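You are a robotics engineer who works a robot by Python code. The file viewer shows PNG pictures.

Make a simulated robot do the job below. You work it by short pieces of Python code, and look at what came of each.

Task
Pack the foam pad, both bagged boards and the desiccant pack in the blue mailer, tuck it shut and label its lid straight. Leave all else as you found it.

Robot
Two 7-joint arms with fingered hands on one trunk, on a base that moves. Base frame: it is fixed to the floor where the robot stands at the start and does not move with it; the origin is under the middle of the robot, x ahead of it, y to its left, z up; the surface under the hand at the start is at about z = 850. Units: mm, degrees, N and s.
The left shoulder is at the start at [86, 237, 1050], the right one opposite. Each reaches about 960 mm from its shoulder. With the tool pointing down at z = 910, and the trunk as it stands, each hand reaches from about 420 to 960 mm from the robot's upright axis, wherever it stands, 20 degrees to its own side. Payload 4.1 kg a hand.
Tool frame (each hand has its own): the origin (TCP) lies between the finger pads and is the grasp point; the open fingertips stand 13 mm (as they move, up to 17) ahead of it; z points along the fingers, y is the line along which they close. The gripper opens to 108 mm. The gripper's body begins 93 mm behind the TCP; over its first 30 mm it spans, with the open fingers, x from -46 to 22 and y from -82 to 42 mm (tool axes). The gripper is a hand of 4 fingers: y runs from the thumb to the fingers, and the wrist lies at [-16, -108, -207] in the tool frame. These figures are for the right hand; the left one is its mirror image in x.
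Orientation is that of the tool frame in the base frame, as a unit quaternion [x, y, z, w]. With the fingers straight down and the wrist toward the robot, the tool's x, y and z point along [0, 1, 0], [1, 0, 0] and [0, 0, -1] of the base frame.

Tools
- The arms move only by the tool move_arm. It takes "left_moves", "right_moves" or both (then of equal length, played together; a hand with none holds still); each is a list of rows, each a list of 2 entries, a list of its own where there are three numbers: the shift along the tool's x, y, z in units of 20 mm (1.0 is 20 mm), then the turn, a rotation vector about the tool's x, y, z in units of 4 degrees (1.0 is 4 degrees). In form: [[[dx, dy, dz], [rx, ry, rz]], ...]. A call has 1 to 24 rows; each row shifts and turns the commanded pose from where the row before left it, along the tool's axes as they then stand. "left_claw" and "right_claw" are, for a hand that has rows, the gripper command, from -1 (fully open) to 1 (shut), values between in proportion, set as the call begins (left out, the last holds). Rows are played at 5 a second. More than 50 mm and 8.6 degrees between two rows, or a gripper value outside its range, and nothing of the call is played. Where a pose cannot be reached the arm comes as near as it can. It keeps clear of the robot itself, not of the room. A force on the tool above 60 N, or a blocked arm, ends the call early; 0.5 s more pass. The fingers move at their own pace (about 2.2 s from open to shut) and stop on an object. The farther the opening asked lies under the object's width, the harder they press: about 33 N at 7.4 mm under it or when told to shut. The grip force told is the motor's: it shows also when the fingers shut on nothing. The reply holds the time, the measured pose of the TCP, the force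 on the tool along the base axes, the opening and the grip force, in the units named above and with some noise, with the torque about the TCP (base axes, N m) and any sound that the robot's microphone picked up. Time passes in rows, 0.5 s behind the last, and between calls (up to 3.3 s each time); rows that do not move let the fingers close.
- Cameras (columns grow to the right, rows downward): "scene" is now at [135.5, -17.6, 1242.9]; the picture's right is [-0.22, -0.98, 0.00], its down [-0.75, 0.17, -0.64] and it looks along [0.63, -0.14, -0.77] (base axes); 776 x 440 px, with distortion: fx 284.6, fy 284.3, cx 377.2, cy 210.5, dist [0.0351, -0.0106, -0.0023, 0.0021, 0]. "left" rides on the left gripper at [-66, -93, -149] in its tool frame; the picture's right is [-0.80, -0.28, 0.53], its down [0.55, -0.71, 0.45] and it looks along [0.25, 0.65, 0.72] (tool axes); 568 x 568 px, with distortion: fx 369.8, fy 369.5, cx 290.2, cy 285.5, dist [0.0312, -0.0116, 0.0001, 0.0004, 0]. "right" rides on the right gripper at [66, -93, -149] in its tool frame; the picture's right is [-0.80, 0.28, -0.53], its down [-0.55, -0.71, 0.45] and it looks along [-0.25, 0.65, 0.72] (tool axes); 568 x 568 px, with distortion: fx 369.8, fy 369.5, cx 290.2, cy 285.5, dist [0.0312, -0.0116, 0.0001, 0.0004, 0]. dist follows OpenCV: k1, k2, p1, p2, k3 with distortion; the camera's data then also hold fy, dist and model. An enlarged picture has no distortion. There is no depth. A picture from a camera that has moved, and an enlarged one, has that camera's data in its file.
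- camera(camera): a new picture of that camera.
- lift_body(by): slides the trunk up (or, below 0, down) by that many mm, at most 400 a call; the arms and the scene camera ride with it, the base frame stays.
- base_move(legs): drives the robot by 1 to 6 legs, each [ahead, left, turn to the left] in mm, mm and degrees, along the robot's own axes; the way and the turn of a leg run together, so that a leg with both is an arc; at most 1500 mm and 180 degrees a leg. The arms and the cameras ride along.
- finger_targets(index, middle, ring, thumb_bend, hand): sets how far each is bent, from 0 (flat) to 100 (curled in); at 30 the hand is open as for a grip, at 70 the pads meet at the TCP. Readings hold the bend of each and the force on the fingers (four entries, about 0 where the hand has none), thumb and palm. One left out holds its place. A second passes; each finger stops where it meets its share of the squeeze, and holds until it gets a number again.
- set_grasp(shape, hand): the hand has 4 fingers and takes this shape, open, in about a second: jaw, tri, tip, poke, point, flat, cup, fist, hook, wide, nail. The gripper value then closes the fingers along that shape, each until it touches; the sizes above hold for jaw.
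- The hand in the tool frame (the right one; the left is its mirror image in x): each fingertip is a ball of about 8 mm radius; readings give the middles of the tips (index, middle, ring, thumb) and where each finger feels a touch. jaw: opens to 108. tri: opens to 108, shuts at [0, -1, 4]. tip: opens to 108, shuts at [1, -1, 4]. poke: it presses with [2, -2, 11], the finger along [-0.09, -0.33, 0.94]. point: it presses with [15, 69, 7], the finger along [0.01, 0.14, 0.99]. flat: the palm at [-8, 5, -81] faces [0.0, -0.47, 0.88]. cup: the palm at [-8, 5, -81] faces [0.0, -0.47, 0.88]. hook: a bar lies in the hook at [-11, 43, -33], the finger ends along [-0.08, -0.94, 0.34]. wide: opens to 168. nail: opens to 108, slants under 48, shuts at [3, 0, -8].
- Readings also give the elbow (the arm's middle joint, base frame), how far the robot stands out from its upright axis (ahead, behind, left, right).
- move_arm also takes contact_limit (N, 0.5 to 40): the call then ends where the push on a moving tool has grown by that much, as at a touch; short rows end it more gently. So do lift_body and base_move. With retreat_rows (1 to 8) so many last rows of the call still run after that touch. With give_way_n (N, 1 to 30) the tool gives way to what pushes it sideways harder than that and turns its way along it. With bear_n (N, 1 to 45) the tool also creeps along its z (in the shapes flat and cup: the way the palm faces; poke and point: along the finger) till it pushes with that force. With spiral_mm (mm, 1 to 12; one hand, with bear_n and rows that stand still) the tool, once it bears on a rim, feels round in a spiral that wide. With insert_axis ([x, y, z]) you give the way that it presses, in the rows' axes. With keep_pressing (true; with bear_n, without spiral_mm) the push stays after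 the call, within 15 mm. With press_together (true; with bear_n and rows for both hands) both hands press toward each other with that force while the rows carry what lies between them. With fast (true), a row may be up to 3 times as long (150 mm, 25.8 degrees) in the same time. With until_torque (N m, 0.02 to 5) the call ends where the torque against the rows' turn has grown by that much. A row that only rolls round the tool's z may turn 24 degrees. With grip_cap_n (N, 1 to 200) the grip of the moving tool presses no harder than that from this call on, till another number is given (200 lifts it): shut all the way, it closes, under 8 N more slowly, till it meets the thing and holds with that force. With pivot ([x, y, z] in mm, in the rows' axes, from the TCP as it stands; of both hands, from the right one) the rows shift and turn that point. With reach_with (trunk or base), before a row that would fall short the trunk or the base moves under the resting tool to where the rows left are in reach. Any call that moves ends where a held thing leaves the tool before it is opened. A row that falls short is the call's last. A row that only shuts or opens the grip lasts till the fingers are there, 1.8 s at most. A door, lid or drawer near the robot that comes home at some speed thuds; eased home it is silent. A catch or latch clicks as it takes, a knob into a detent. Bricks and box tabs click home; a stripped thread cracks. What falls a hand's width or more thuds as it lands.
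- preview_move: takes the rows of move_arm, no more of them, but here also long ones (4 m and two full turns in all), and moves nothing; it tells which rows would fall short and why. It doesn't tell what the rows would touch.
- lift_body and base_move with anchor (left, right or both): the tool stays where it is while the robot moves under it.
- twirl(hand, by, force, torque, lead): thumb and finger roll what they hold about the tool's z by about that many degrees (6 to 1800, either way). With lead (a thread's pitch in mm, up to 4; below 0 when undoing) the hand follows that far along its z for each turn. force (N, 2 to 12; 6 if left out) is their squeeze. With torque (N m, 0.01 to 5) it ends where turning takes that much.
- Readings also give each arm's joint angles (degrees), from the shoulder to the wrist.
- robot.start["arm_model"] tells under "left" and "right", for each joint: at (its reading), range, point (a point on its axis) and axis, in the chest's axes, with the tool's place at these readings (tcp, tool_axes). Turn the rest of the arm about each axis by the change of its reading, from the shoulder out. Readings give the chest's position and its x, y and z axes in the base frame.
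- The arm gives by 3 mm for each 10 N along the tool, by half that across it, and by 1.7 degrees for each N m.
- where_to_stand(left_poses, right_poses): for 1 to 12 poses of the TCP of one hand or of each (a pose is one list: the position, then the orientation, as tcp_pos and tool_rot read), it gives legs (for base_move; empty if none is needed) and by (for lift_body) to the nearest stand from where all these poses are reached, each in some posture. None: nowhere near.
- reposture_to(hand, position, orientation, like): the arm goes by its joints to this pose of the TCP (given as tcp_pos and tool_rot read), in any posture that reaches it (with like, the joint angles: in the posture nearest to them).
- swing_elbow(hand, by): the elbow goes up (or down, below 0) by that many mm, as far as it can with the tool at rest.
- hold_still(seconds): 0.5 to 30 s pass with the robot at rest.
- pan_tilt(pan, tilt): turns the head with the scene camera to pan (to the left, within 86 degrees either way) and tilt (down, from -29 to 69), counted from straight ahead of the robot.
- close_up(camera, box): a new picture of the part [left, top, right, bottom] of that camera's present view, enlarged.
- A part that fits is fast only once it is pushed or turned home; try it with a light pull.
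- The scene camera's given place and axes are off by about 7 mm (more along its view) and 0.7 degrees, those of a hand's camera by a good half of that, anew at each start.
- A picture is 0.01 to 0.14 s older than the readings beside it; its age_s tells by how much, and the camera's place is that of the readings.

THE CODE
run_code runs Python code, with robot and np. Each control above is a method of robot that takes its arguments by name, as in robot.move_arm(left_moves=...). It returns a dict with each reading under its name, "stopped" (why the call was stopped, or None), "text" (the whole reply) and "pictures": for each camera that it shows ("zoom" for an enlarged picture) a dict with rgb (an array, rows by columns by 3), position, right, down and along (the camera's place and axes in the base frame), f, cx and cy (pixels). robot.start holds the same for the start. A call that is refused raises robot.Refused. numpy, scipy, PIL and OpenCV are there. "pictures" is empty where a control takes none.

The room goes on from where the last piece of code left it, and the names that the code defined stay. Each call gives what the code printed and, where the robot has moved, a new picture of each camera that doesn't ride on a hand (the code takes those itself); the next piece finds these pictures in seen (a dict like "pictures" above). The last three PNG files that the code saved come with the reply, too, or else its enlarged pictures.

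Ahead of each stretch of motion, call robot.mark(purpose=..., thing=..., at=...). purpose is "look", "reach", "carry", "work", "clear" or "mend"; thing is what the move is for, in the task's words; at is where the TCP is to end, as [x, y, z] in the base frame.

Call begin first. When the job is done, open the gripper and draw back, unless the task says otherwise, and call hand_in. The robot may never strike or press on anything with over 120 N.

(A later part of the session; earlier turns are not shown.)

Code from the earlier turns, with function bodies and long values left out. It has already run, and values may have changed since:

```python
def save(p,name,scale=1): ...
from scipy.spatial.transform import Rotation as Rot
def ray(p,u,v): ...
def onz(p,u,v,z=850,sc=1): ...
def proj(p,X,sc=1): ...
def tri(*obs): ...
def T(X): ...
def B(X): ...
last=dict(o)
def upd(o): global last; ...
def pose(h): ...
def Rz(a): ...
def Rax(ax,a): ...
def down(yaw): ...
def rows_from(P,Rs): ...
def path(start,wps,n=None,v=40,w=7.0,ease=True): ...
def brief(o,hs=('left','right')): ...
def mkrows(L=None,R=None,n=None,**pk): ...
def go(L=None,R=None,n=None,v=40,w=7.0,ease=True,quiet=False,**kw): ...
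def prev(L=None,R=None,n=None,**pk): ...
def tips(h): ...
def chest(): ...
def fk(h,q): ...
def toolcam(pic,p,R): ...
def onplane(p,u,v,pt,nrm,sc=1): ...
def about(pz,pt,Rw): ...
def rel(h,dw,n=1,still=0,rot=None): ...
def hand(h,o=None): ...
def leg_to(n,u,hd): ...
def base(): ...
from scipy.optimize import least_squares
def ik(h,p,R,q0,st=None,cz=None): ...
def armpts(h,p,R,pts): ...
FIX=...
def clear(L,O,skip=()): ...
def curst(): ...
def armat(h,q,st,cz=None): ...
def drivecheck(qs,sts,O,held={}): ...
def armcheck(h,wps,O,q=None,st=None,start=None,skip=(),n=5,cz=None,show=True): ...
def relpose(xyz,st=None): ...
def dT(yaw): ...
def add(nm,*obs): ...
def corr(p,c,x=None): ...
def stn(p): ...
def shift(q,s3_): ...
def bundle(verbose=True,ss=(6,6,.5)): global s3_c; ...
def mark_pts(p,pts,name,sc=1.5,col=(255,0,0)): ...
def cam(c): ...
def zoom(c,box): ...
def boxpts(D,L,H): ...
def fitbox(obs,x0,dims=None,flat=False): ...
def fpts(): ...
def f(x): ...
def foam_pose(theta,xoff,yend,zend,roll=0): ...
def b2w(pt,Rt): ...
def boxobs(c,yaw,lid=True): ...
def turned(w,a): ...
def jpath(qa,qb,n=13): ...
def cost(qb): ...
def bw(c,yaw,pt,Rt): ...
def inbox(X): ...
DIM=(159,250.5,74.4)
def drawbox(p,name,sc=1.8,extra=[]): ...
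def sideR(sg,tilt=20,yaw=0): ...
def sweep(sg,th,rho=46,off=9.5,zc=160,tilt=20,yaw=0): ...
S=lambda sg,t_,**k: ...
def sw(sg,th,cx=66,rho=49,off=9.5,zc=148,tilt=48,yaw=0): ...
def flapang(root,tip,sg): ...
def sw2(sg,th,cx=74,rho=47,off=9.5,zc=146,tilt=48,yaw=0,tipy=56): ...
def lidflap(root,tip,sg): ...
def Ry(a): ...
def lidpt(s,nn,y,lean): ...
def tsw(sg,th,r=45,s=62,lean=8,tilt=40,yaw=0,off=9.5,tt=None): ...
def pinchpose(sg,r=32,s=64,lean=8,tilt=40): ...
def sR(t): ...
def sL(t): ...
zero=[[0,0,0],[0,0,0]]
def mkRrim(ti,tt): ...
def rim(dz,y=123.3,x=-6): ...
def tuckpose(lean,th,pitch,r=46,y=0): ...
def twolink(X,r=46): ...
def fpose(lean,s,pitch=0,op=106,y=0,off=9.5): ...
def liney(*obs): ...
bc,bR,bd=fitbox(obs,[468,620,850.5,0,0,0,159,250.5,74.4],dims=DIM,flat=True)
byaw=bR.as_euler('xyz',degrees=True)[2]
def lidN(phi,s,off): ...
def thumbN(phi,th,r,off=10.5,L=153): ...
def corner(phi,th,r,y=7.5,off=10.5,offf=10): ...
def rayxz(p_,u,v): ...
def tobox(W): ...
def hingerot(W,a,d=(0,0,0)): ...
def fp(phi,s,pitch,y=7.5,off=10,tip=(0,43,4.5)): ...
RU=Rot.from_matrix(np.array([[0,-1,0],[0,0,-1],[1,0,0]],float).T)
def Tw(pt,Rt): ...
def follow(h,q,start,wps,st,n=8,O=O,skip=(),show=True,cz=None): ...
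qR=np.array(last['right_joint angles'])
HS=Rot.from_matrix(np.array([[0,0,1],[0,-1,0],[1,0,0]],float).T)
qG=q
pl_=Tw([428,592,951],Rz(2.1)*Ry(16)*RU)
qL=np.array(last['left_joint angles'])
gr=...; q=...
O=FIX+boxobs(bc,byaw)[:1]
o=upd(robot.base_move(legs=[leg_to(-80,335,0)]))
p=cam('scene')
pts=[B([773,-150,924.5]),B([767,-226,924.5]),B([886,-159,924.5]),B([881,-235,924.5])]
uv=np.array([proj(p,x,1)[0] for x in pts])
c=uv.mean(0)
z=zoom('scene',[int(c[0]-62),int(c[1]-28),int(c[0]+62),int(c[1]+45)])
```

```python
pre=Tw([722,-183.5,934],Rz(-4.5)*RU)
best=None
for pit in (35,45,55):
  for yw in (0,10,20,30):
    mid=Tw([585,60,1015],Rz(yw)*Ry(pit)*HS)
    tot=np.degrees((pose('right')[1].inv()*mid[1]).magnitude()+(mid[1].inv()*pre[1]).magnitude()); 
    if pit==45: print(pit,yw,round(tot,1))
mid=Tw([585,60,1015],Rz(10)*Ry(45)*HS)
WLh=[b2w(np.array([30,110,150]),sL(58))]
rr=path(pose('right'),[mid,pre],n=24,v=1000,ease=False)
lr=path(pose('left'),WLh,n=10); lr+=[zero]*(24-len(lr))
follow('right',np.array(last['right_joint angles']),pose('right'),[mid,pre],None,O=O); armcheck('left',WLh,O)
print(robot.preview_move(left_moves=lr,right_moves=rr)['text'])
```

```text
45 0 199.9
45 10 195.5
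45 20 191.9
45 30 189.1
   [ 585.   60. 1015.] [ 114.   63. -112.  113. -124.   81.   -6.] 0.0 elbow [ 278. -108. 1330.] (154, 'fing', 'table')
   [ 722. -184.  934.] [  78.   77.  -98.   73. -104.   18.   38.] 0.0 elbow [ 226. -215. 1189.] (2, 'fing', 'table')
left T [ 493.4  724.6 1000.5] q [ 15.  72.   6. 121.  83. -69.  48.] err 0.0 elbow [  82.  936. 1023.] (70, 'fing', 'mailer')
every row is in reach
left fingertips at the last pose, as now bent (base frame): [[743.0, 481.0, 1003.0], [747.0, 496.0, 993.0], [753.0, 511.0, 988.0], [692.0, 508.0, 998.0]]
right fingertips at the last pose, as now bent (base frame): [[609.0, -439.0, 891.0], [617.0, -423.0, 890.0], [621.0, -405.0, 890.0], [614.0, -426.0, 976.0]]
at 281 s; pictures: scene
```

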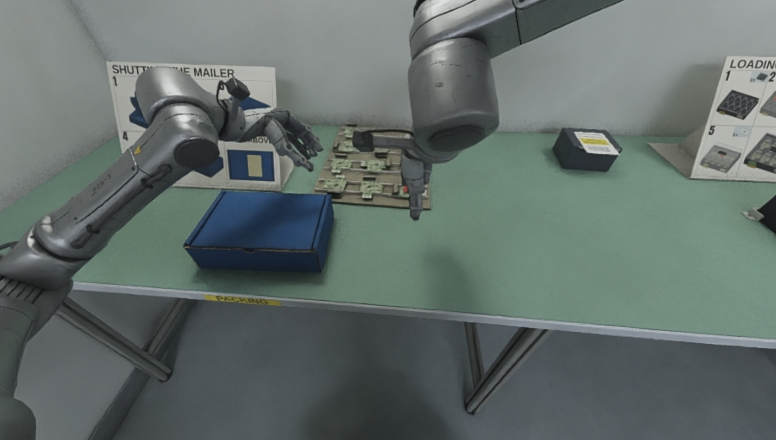

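```python
pre=Tw([722,-183.5,940],Rz(-4.5)*RU)
rr=path(pose('right'),[mid,pre],n=24,v=1000,ease=False)
robot.mark(purpose='reach',thing='label on the dispenser',at=list(gr[0]))
o=upd(robot.move_arm(left_moves=lr,right_moves=rr,right_claw=1-2*32/168)); brief(o)
print(last['right_fingertips'],[T(t).round(0) for t in tips('right')])
pr=cam('right'); save(pr,'a',1.5)
z=zoom('scene',[500,70,680,200]); save(z,'b',1)
```

```text
t 286.6 stopped: None
left T [ 495.4  722.8 1000.5] base [ 720.7  498.5 1000.5] F_T [ 0.3 -0.6  0.2] w 40.1 gf 0.0 ff [0.0, 0.1, 0.0, 0.1, 0.0, 0.0] J [13.6, 74.3, 5.4, 121.2, 84.1, -66.4, 48.5]
right T [ 723.  -183.8  937.7] base [ 609.9 -429.6  937.7] F_T [-0.8 -0.1 -0.7] w 33.6 gf 0.0 ff [0.0, 0.0, 0.0, 0.1, 0.0, 0.1] J [78.9, 78.1, -97.7, 74.5, -104.9, 18.6, 38.2]
  >> left joints allow a turn about the tool's z of: [200.0, -140.0]
  >> right joints allow a turn about the tool's z of: [0.0, -100.0]
[[7.7, 23.7, 3.7], [-9.7, 24.0, 4.1], [-27.9, 23.8, -0.1], [-1.9, -23.6, 2.6]] [array([ 726., -192.,  914.]), array([ 728., -174.,  914.]), array([ 725., -156.,  914.]), array([ 726., -182.,  961.])]
at 287 s; pictures: scene, a.png, b.png
```

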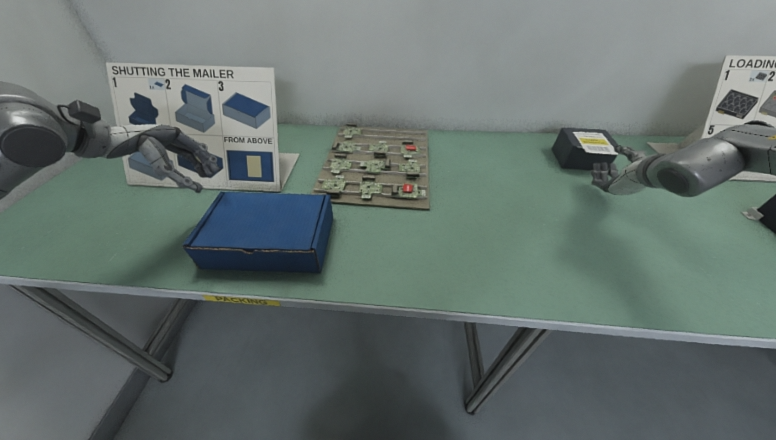

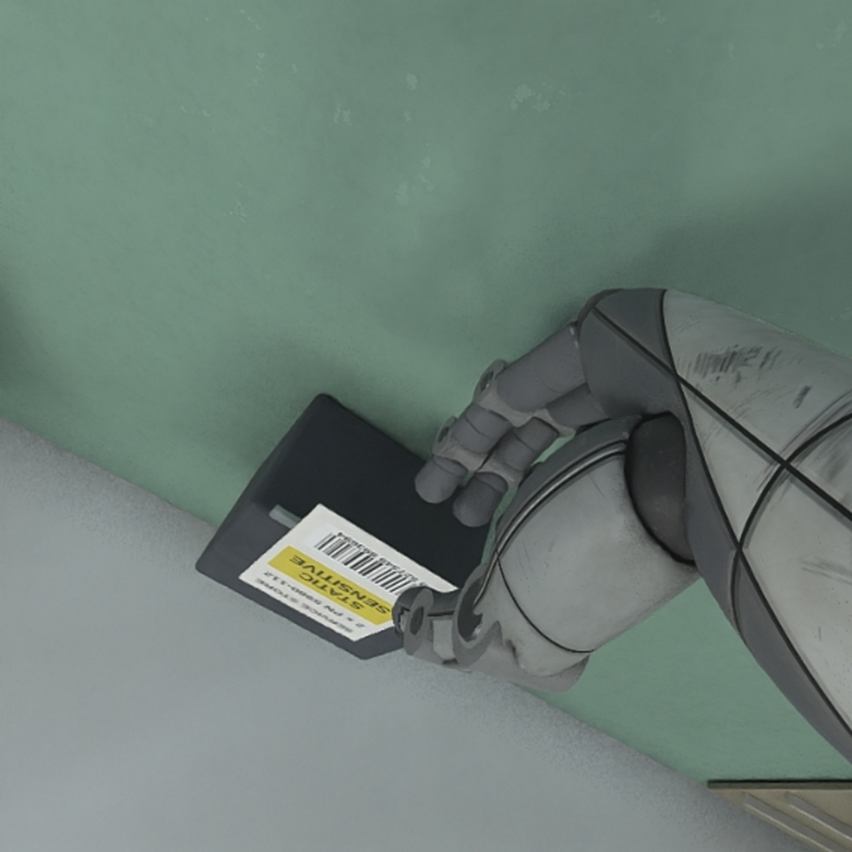

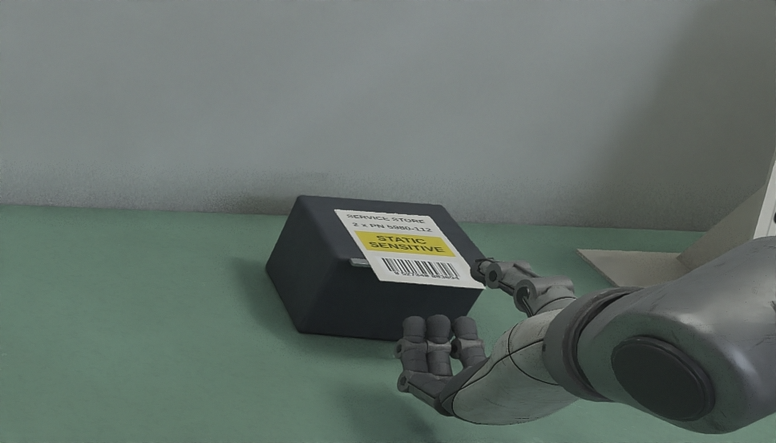

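```python
zr=zoom('right',[120,250,330,460]); save(zr,'a',1)
zs=zoom('scene',[550,118,650,175]); save(zs,'b',1)
```

```text
at 287 s; pictures: a.png, b.png
```

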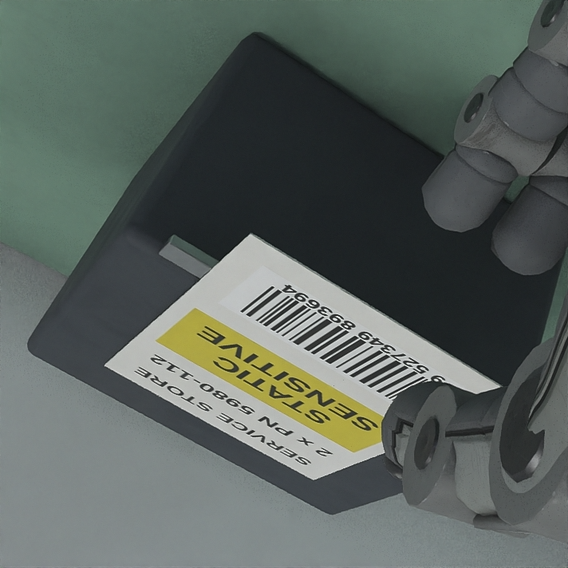

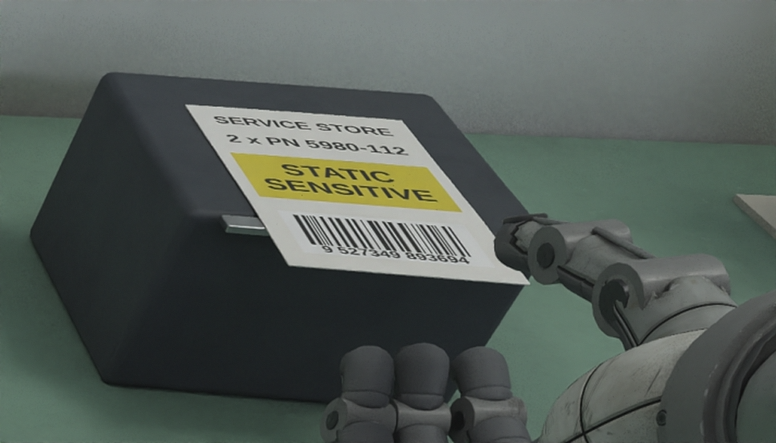

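```python
for nm,a,b in (('NR',(529,285),(250,233)),('FR',(402,120),(104,366)),('FL',(185,105),(314,480))):
    X,e=tri((zs,*a,1),(zr,*b,1)); print(nm,T(X).round(1),e)
LP={'NL':[-1,1],'NR':[-1,-1],'FL':[1,1],'FR':[1,-1]}
def fitlabel(obs,x0,L=None,W=None,flat=False,extra=[]):
    def pts(x):
        l=L or x[6]; w=W or x[7]; Rm=Rz(x[3])*(Rot.identity() if flat else Rot.from_euler('yx',[x[4],x[5]],degrees=True))
        return {k:B(x[:3]+Rm.apply([v[0]*l/2,v[1]*w/2,0])) for k,v in LP.items()},Rm
    def f(x):
        P,_=pts(x); return np.concatenate([(proj(p_,P[nm],1)[0]-[u,v])*np.linalg.norm(P[nm]-p_['position'])/p_['f'] for nm,p_,u,v in obs]+[1e-3*(x-x0)])
    s=least_squares(f,np.array(x0,float)); P,Rm=pts(s.x); print('label',s.x.round(1),'rms',np.sqrt((s.fun[:2*len(obs)]**2).mean()).round(2)); return s.x,Rm,P
obs=[('NR',zs,529,285),('FR',zs,402,120),('FL',zs,185,105),('NL',zs,289,266),('NR',zr,250,233),('FR',zr,104,366),('FL',zr,314,480)]
x,Rm,P=fitlabel(obs,[827,-192,924.5,-4.5,0,0,114,76]); print({k:T(v).round(1) for k,v in P.items()})
x,Rm,P=fitlabel(obs[4:],[827,-192,924.5,-4.5,0,0,114,76],L=112.5,W=76.2,flat=True); print({k:T(v).round(1) for k,v in P.items()})
for uv in ((175,237),(160,253),(218,263)): print('bar',T(onplane(zr,*uv,B([0,0,924]),[0,0,1])).round(1))
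print('base corner',T(onplane(zr,258,32,B([0,0,850.5]),[0,0,1])).round(1),T(onplane(zr,440,153,B([0,0,850.5]),[0,0,1])).round(1))
```

```text
NR [ 760.1 -219.6  926.5] [0.9, 0.9]
FR [ 872.9 -229.4  927.2] [1.1, 1.1]
FL [ 880.  -154.6  926.6] [1.0, 1.0]
label [ 819.8 -187.1  927.    -5.1   -0.1   -0.1  113.4   75.2] rms 0.85
{'NL': array([ 766.7, -144.7,  926.9]), 'NR': array([ 760. , -219.5,  927. ]), 'FL': array([ 879.6, -154.7,  927.1]), 'FR': array([ 872.9, -229.6,  927.2])}
label [ 821.  -186.6  925.3   -5.3    0.     0.   114.    76. ] rms 0.45
{'NL': array([ 768.5, -143.4,  925.3]), 'NR': array([ 761.5, -219.3,  925.3]), 'FL': array([ 880.5, -153.8,  925.3]), 'FR': array([ 873.5, -229.7,  925.3])}
bar [ 781.5 -232.4  924. ]
bar [ 792.6 -233.3  924. ]
bar [ 782.7 -220.8  924. ]
base corner [ 793.2 -241.4  850.5] [ 798.3 -177.1  850.5]
at 287 s; pictures: none, as the robot has not moved
```

```python
Rl=Rz(-5.2)*RU; dl=Rz(-5.2).apply([1,0,0]); ne=np.array([764.0,-181.6,923.8])
W=[Tw(ne-dl*24+[0,0,2],Rl),Tw(ne+dl*11.5,Rl)]
o=go(R=W,v=12,contact_limit=4)
print([T(t).round(1) for t in tips('right')])
zr=zoom('right',[150,230,400,480]); save(zr,'a',1)
zs=zoom('scene',[560,112,660,175]); save(zs,'b',1)
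```

```text
t 290.1 stopped: None
right T [ 774.6 -183.4  925.2] base [ 658.2 -447.7  925.2] F_T [-0.1 -0.7  0.3] w 33.6 gf 0.1 ff [0.1, 0.1, 0.0, 0.1, 0.1, 0.0] J [75.4, 69.8, -94.7, 60.5, -91.1, 18.0, 23.0]
  >> right joints allow a turn about the tool's z of: [310.0, -110.0]
[array([ 777.5, -191.5,  901.5]), array([ 779.4, -174.2,  901.2]), array([ 776.9, -155.7,  901.3]), array([ 777.5, -181.7,  948.8])]
at 290 s; pictures: scene, a.png, b.png
```

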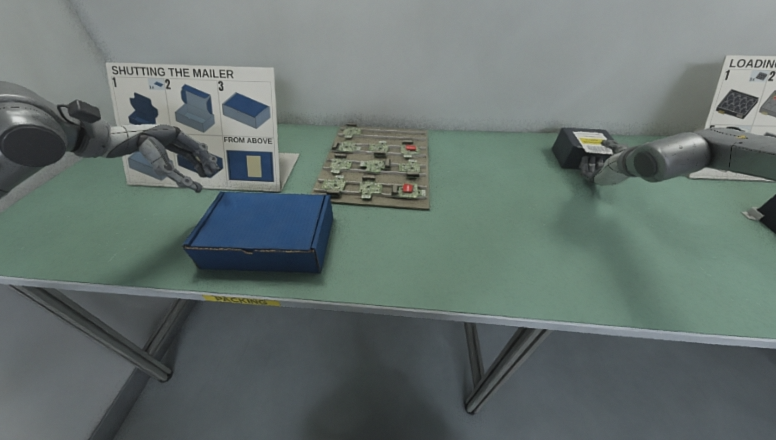

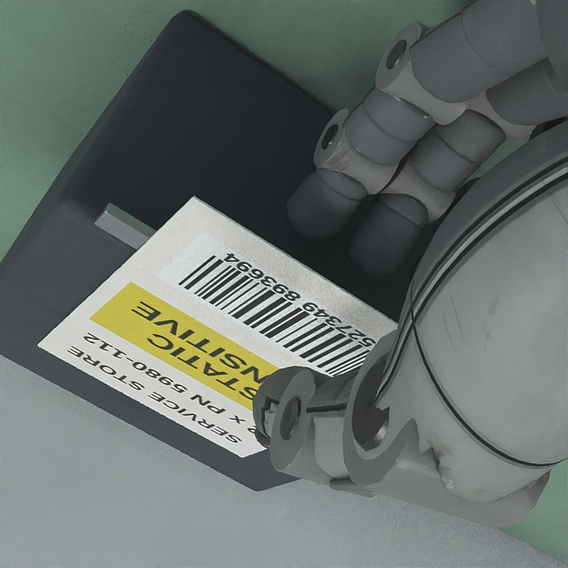

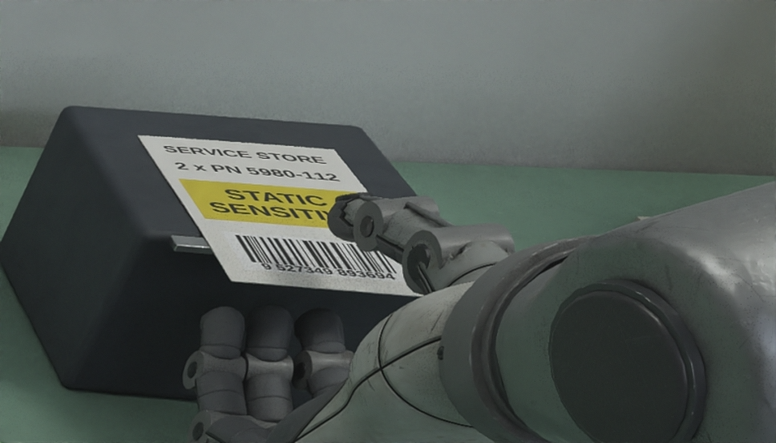

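```python
x,Rm,P=fitlabel([('NR',zr,194,196),('FR',zr,37,346),('FL',zr,242,458),('FL',zs,137,135),('FR',zs,335,149),('NL',zs,231,280)],[820,-187,926,-5,0,0,113.4,75.5],L=113.4,W=75.5)
pp,RR=pose('right'); print({k:RR.inv().apply(v-pp).round(1) for k,v in P.items()})
robot.mark(purpose='work',thing='label (pinched and drawn off the dispenser)',at=list(B([700,-176,945])))
o=upd(robot.move_arm(right_moves=[zero],right_claw=1,grip_cap_n=14)); brief(o,['right'])
print(last['right_fingertips'],last['right_touch'])
zr=zoom('right',[150,230,400,480]); save(zr,'a',1)
zs=zoom('scene',[560,112,660,175]); save(zs,'b',1)
```

```text
label [ 819.4 -186.6  928.2   -5.3    0.    -0.2  113.4   75.5] rms 0.4
{'NL': array([-38.8,  -2.9, -11.7]), 'NR': array([ 36.7,  -3. , -11.9]), 'FL': array([-38.5,  -3.4, 101.7]), 'FR': array([ 37. ,  -3.5, 101.5])}
t 292.0 stopped: None
right T [ 774.  -183.2  925.1] base [ 657.7 -447.3  925.1] F_T [-0.3  1.5 -0.6] w 0.1 gf 13.5 ff [0.9, 0.4, 0.0, 0.0, 4.4, 0.1] J [75.5, 69.8, -94.8, 60.6, -91.2, 18.0, 23.2]
  >> right joints allow a turn about the tool's z of: [310.0, -110.0]
[[9.4, 4.5, 4.7], [-8.8, 3.1, 3.3], [-27.1, 2.3, 0.6], [1.3, -9.9, 3.2]] [[9.1, -2.9, 5.7], [-10.0, -2.9, 5.5], None, [0.6, -3.2, 2.6]]
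at 292 s; pictures: scene, a.png, b.png
```

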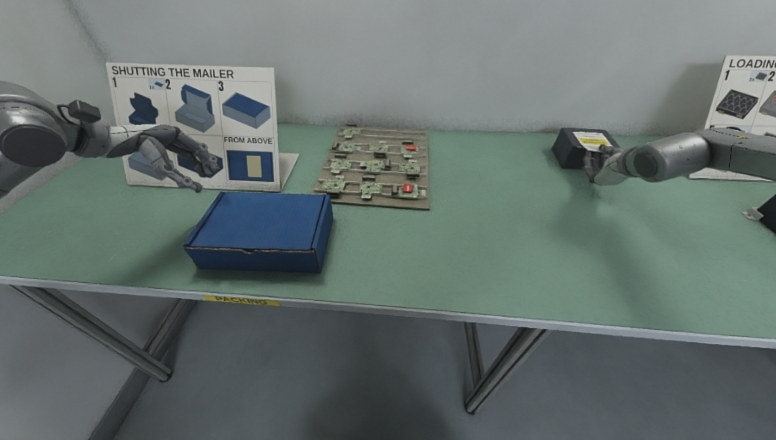

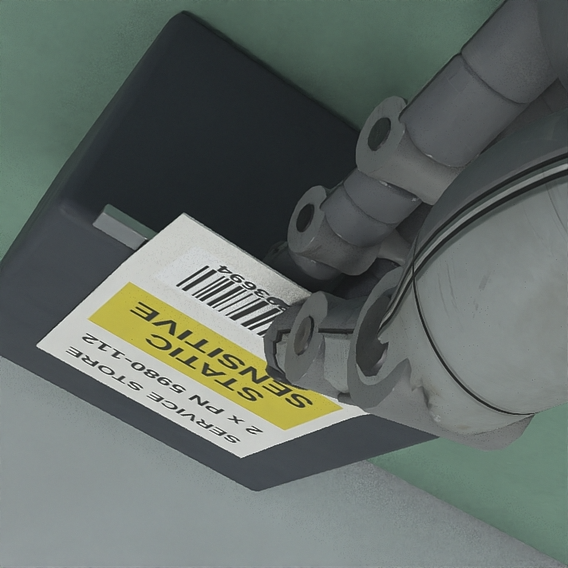

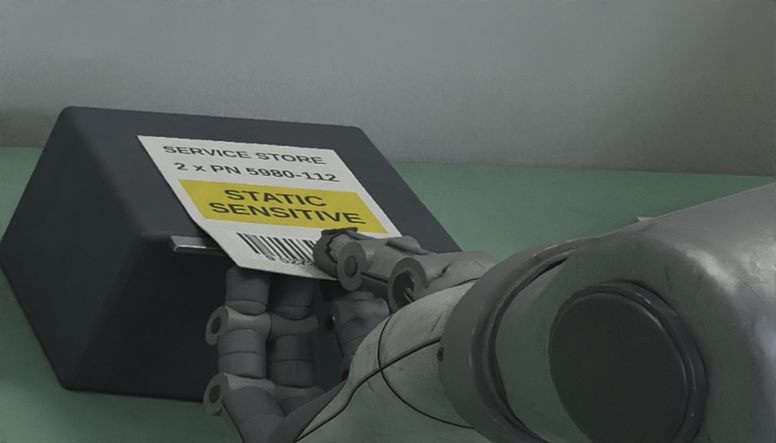

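```python
d=B(-dl*10+[0,0,14])-B([0,0,0])
o=upd(robot.move_arm(right_moves=rel('right',d,4),contact_limit=3.5)); brief(o,['right'])
print(last['right_fingertips'],last['right_touch'])
zr=zoom('right',[150,230,400,480]); save(zr,'a',1)
zs=zoom('scene',[560,112,660,175]); save(zs,'b',1)
```

```text
t 293.0 stopped: stopped in row 2 (right hand): the force on the tool changed by as much as was asked; the commanded pose now lies on the row's line, as far along as the tool got
right T [ 774.3 -184.   926.4] base [ 657.7 -448.1  926.4] F_T [-0.2 -0.3  0.1] w 0.1 gf 13.6 ff [8.3, 4.7, 0.0, 0.1, 13.1, 0.0] J [76.1, 70.0, -95.4, 60.9, -90.9, 18.1, 23.3]
  >> right joints allow a turn about the tool's z of: [310.0, -110.0]
  >> stopped in row 2 (right hand): the force on the tool changed by as much as was asked; the commanded pose now lies on the row's line, as far along as the tool got
[[10.3, 1.5, 4.4], [-10.2, 5.2, 3.9], [-27.7, 2.1, 0.7], [1.5, -7.4, 2.7]] [[9.1, -3.2, 5.1], [-10.1, 0.0, 2.7], None, [1.8, -3.2, 3.0]]
at 293 s; pictures: scene, a.png, b.png
```

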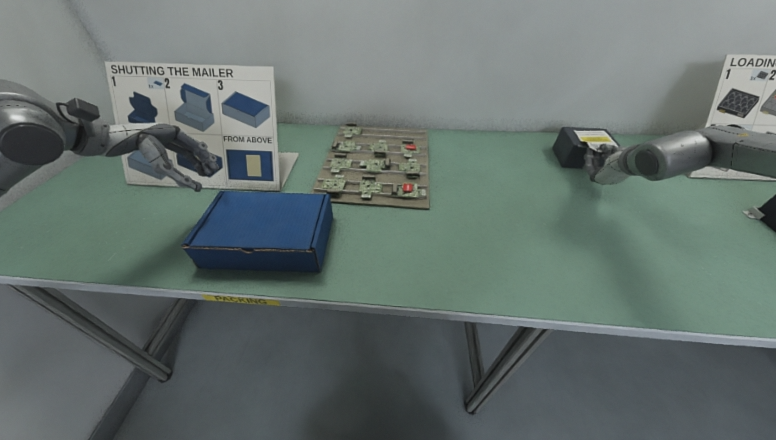

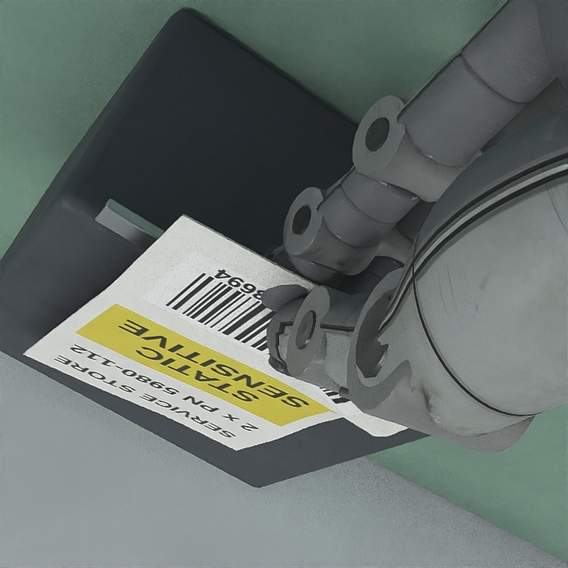

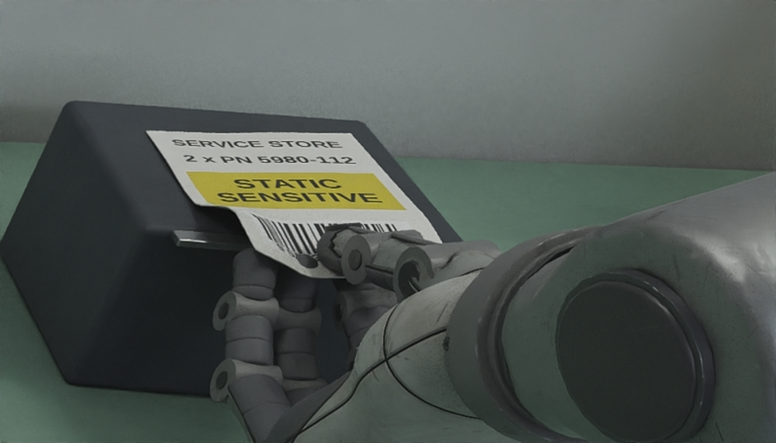

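```python
d=B(-dl*22+[0,0,26])-B([0,0,0])
o=upd(robot.move_arm(right_moves=rel('right',d,5),right_claw=1,grip_cap_n=6)); brief(o,['right'])
print(last['right_fingertips'],last['right_touch'])
zr=zoom('right',[130,230,410,510]); save(zr,'a',1)
zs=zoom('scene',[560,105,670,175]); save(zs,'b',1)
```

```text
t 294.5 stopped: None
right T [ 752.  -179.9  953.3] base [ 638.4 -436.3  953.3] F_T [-0.5 -0.3  0.9] w 0.1 gf 6.0 ff [3.8, 2.5, 0.1, 0.1, 5.8, 0.0] J [79.7, 74.6, -96.6, 68.3, -97.4, 20.5, 30.8]
  >> right joints allow a turn about the tool's z of: [320.0, -110.0]
[[9.0, 2.1, 3.6], [-9.0, 3.9, 4.6], [-27.7, 2.1, 0.7], [1.9, -8.5, 3.0]] [[9.0, -3.1, 3.7], [-10.2, -1.0, 4.0], None, [2.6, -2.6, 4.8]]
at 294 s; pictures: scene, a.png, b.png
```

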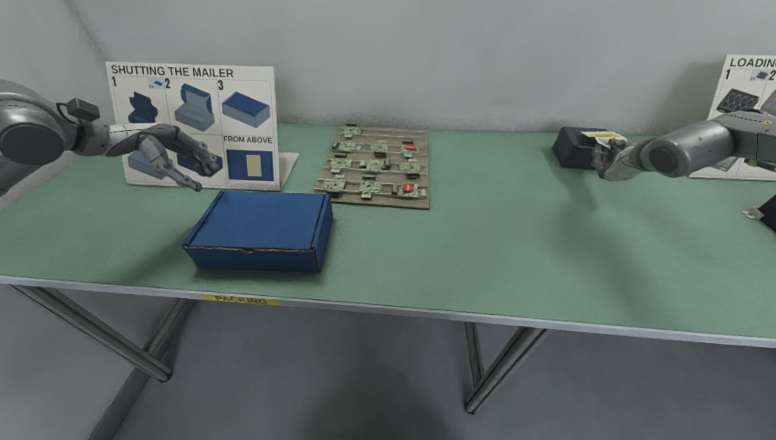

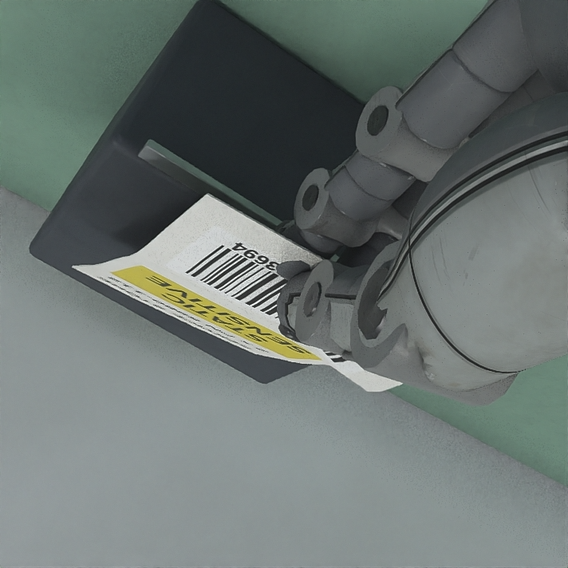

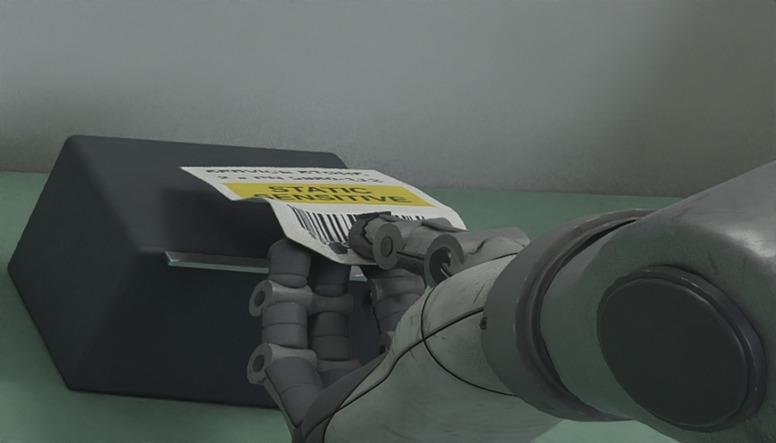

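```python
zr=zoom('right',[155,305,345,440]); save(zr,'a',1.4)
zs=zoom('scene',[578,118,638,156]); save(zs,'b',1.2)
```

```text
at 294 s; pictures: a.png, b.png
```

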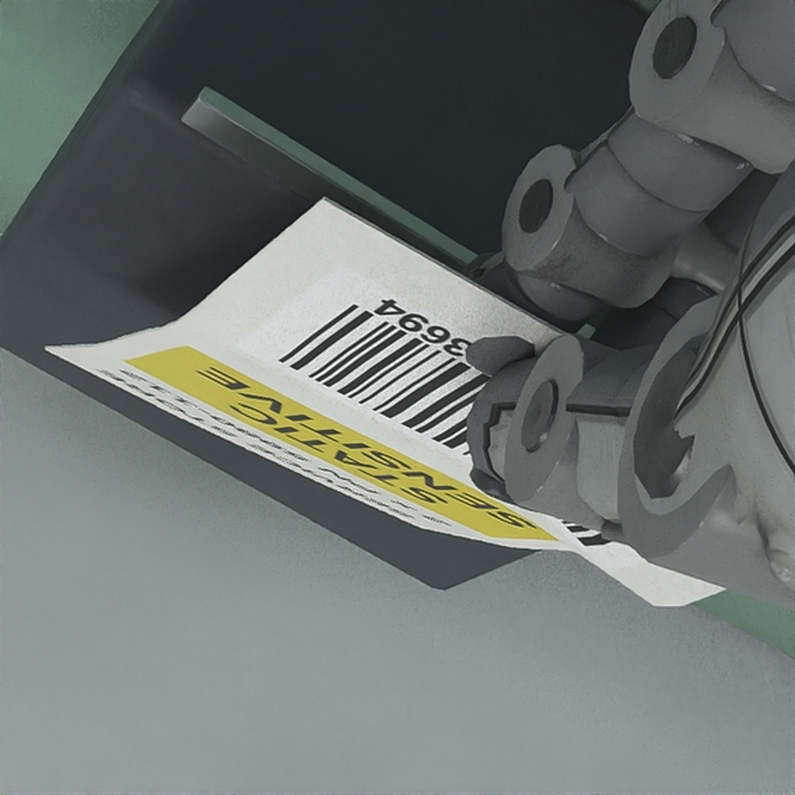

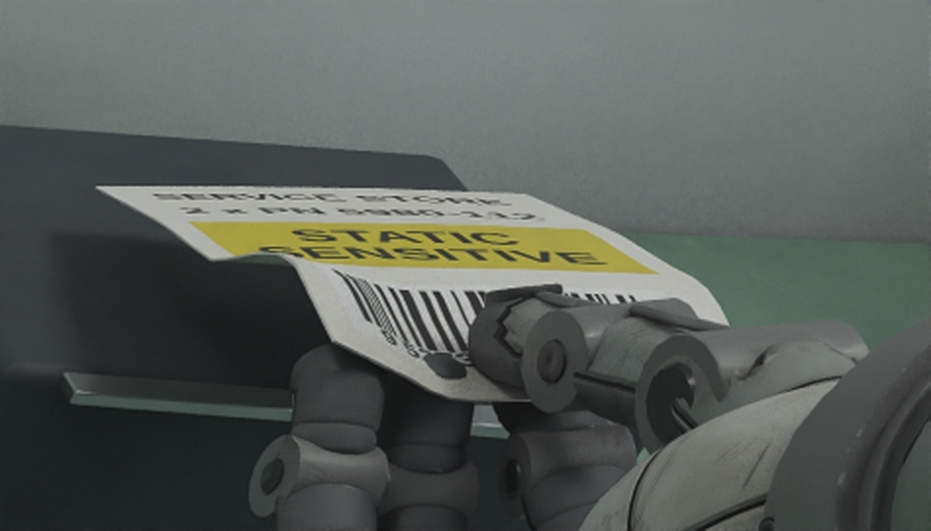

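```python
pp,RR=pose('right')
def intool(X): 
    pp,RR=pose('right'); return RR.inv().apply(X-pp).round(1)
for nm,a,b in (('FR',(526,194),(45,348)),('FL',(96,187),(480,544)),('Lkink',(296,258),(655,605)),('Lkink2',(214,260),(575,548)),('Rkink',(712,292),(168,324)),('yelFR',(607,229),(175,346)),('NL',(331,341),(725,590))):
    X,e=tri((zs,*a,1.2),(zr,*b,1.4)); print(nm,intool(X),e)
print(last['right_bend'])
```

```text
FR [45.9  8.8 97.3] [0.9, 0.9]
FL [-34.8  11.8  89.9] [2.3, 2.3]
Lkink [-32.2 -12.5  20.1] [0.5, 0.5]
Lkink2 [-31.4   1.3  45.8] [0.2, 0.2]
Rkink [ 40.5 -10.1  24.5] [0.1, 0.1]
yelFR [34.8 -4.4 50.3] [3.8, 3.8]
NL [-31.2 -11.    0.8] [3.4, 3.4]
[70.0, 70.0, 71.0, 70.0]
at 294 s; pictures: none, as the robot has not moved
```

```python
zb=zoom('scene',[175,180,345,280]); save(zb,'a',1.3)
pl=cam('left'); save(pl,'b',1.4)
def labpose(x,y,z,tilt,yaw=0): return b2w(np.array([x,y,z]),Rz(yaw)*Ry(tilt)*RU)
WCa=[Tw([665,-140,995],Rz(-4)*Ry(3)*RU),Tw([540,150,1020],Rz(-1)*Ry(8)*RU),Tw([445,480,1010],Rz(1)*Ry(14)*RU),labpose(-36,-16,135,17)]
q,w=follow('right',np.array(last['right_joint angles']),pose('right'),WCa,None,O=O)
rr=path(pose('right'),WCa,v=44); print(len(rr)); print(robot.preview_move(right_moves=path(pose('right'),WCa+[labpose(-38,-16,98,17)],n=24,v=44))['text'])
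```

```text
[ 665. -140.  995.] [  86.   86.  -96.   92. -111.   32.   47.] 0.0 elbow [ 181. -234. 1232.] (27, 'fing', 'table')
   [ 540.  150. 1020.] [  98.   65.  -87.  124. -123.   73.   90.] 0.0 elbow [ 290. -140. 1264.] (27, 'fing', 'table')
   [ 445.  480. 1010.] [ 108.   14.  -79.   99. -113.   91.  107.] 0.0 elbow [ 373.  190. 1254.] (11, 'fing', 'mailer')
   [432. 596. 986.] [ 110.   -3.  -78.   76. -112.   88.  100.] 0.0 elbow [ 340.  291. 1223.] (-9, 'fing', 'mailer')
22
Traceback (most recent call last):
  File "code175", line 6, in <module>
    rr=path(pose('right'),WCa,v=44); print(len(rr)); print(robot.preview_move(right_moves=path(pose('right'),WCa+[labpose(-38,-16,98,17)],n=24,v=44))['text'])
                                                                                          ~~~~^^^^^^^^^^^^^^^^^^^^^^^^^^^^^^^^^^^^^^^^^^^^^^^^^^^^^^
  File "code7", line 36, in path
    assert ok,'rows too long'
           ^^
AssertionError: rows too long
at 294 s; pictures: a.png, b.png
```

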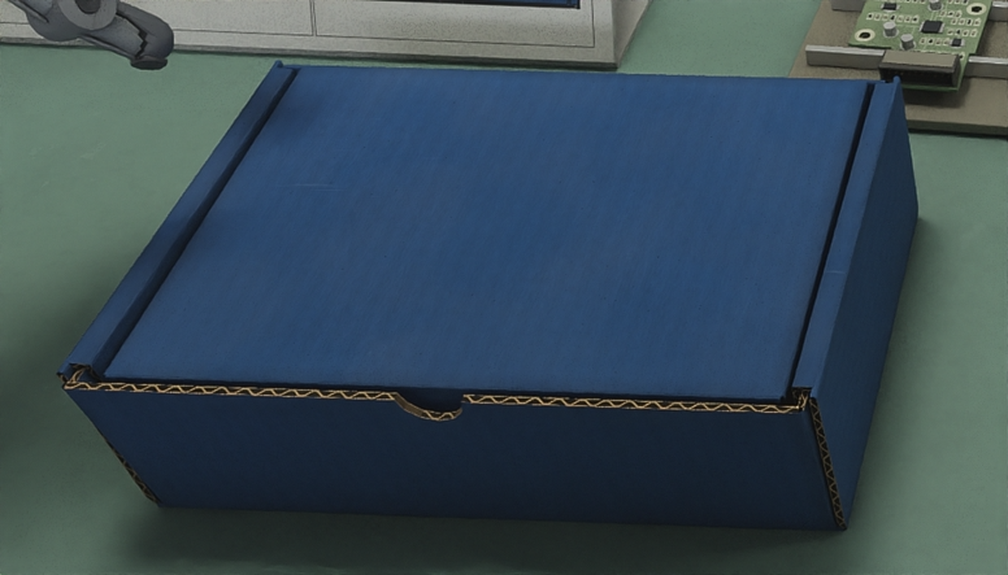

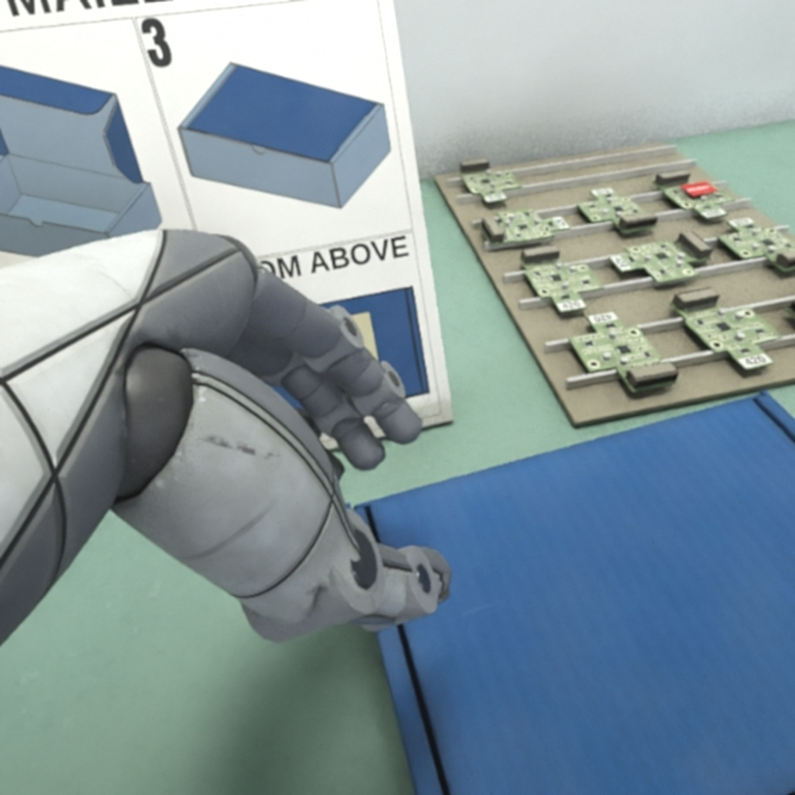

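```python
obs=[('FLb',zb,160,505,1.3),('FRb',zb,845,530,1.3),('BRt',zb,901,80,1.3),('BLt',zb,275,63,1.3),('BRb',zb,919,216,1.3),('FRt',zb,822,392,1.3),('FLt',zb,58,374,1.3),('BRt',pl,766,392,1.4)]
bc,bR,bd=fitbox(obs,[468,614,850.5,2,0,0,159,250.5,74.4],dims=DIM,flat=True)
byaw=bR.as_euler('xyz',degrees=True)[2]
WCa[-1]=labpose(-36,-16,136,17)
rr=path(pose('right'),WCa,v=44); print(len(rr),robot.preview_move(right_moves=rr)['text'])
print(robot.preview_move(right_moves=path(pose('right'),[WCa[1],labpose(-38,-16,98,17)],n=24,v=44,ease=False))['text'])
```

```text
fit [467.5 614.2 850.5   2.4   0.    0.  159.  250.5  74.4] rms mm 1.32
22 every row is in reach
right fingertips at the last pose, as now bent (base frame): [[621.0, 393.0, 985.0], [627.0, 410.0, 982.0], [630.0, 428.0, 986.0], [626.0, 399.0, 995.0]]
every row is in reach
right fingertips at the last pose, as now bent (base frame): [[620.0, 393.0, 947.0], [626.0, 410.0, 944.0], [629.0, 428.0, 948.0], [625.0, 400.0, 957.0]]
at 294 s; pictures: scene
```

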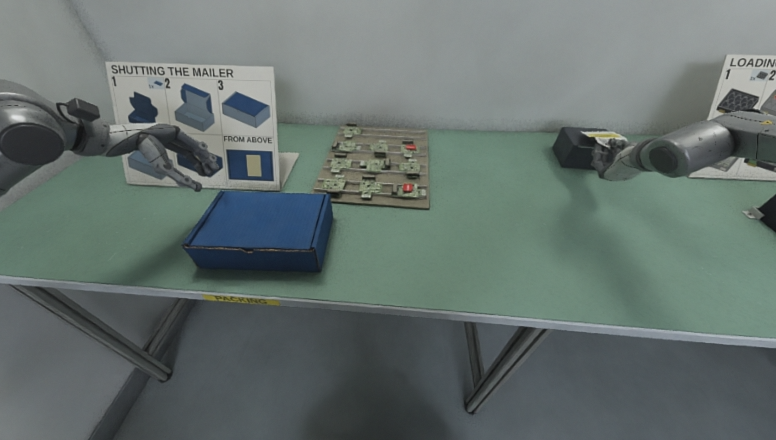

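```python
robot.mark(purpose='carry',thing='label',at=list(labpose(-38,-16,98,17)[0]))
o=upd(robot.move_arm(right_moves=rr)); brief(o)
print(last['right_fingertips'],inbox(pose('right')[0]))
zs=zoom('scene',[175,150,345,280]); save(zs,'a',1.2)
pr=cam('right'); save(pr,'b',1.4)
pl=cam('left'); save(pl,'c',1.4)
```

```text
t 300.1 stopped: None
left T [ 495.4  722.6 1000.9] base [ 720.6  498.3 1000.9] F_T [0.3 0.6 0.3] w 40.1 gf 0.0 ff [0.0, 0.0, 0.0, 0.0, 0.1, 0.0] J [13.9, 74.2, 5.0, 121.5, 83.8, -66.4, 48.9]
right T [436.3 598.7 987.9] base [621.2 403.7 987.9] F_T [-0.4 -0.7  0.1] w 0.1 gf 6.2 ff [3.5, 2.0, 0.0, 0.0, 5.1, 0.0] J [110.4, -1.9, -78.5, 77.0, -111.1, 87.0, 101.0]
  >> right joints allow a turn about the tool's z of: [80.0, -20.0]
[[9.0, 2.1, 3.6], [-10.4, 4.4, 3.5], [-27.7, 2.1, 0.7], [1.9, -8.5, 3.0]] [-31.8 -14.2 137.4]
at 300 s; pictures: scene, a.png, b.png, c.png
```

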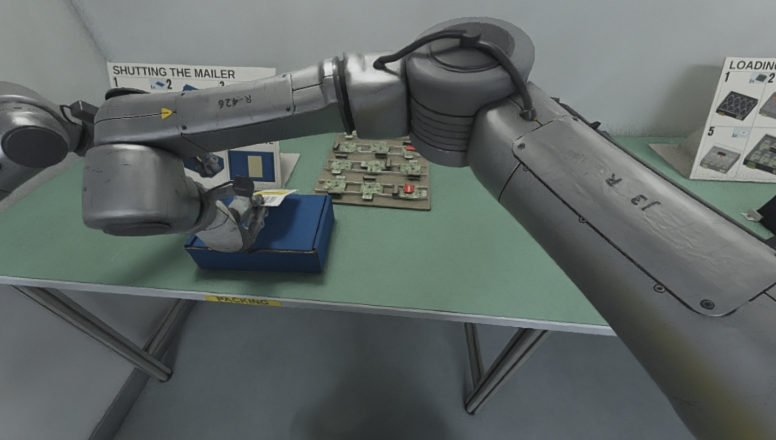

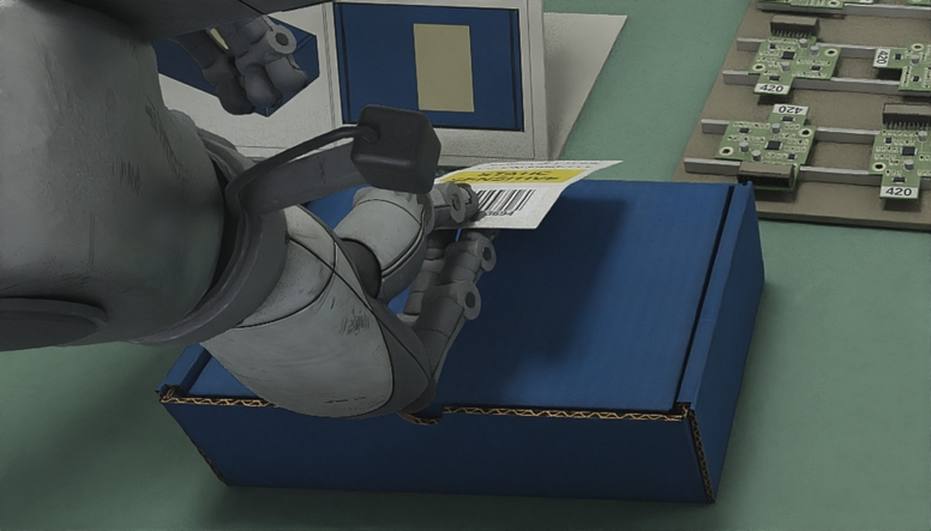

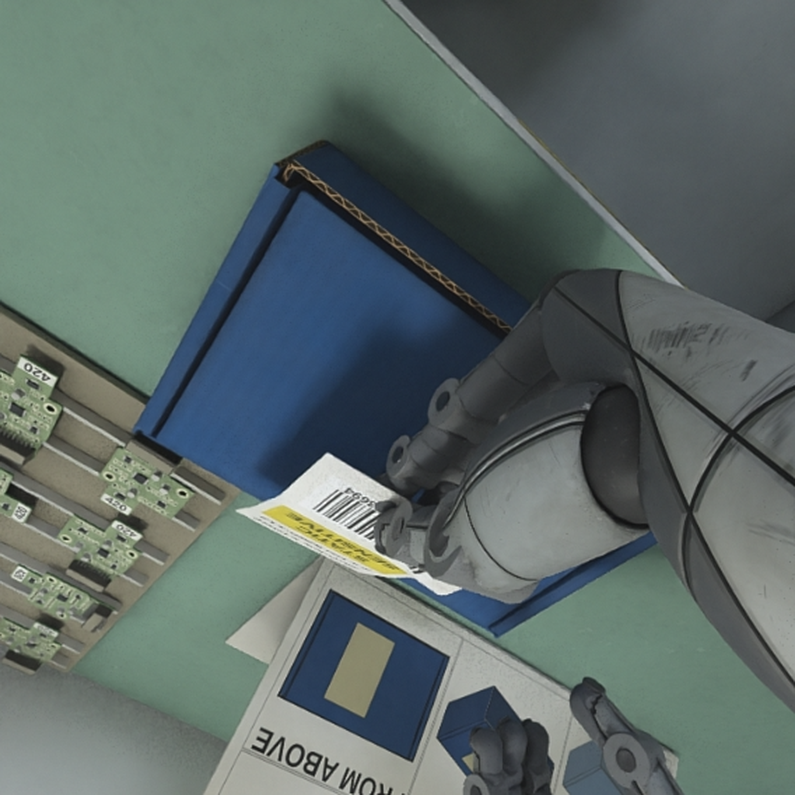

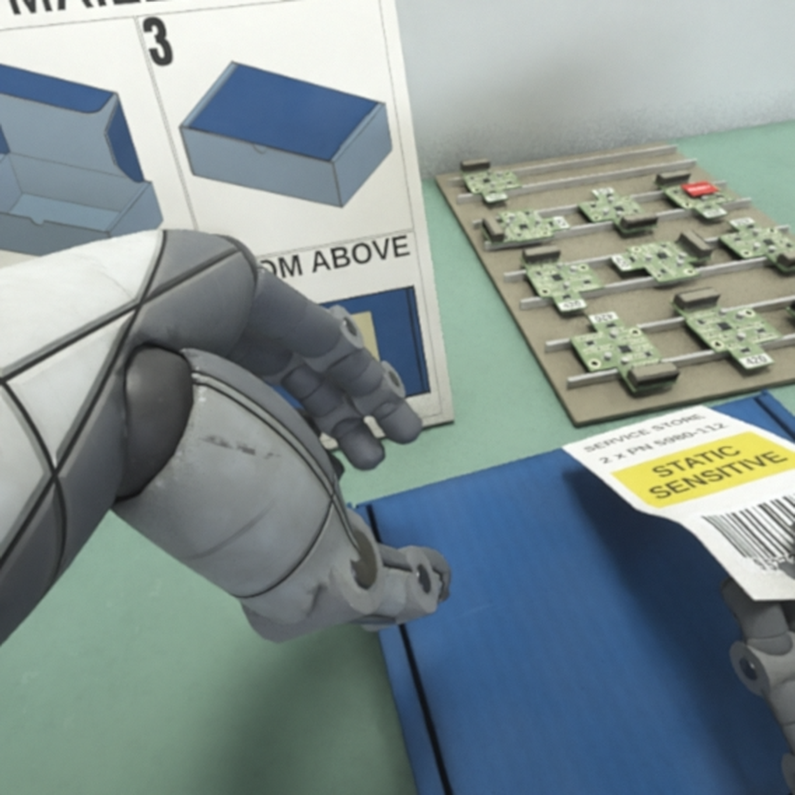

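```python
zs=zoom('scene',[245,178,305,214]); save(zs,'a',1)
zr=zoom('right',[155,305,345,440]); save(zr,'b',1.4)
zl=zoom('left',[390,270,568,448]); save(zl,'c',1.4)
```

```text
at 300 s; pictures: a.png, b.png, c.png
```

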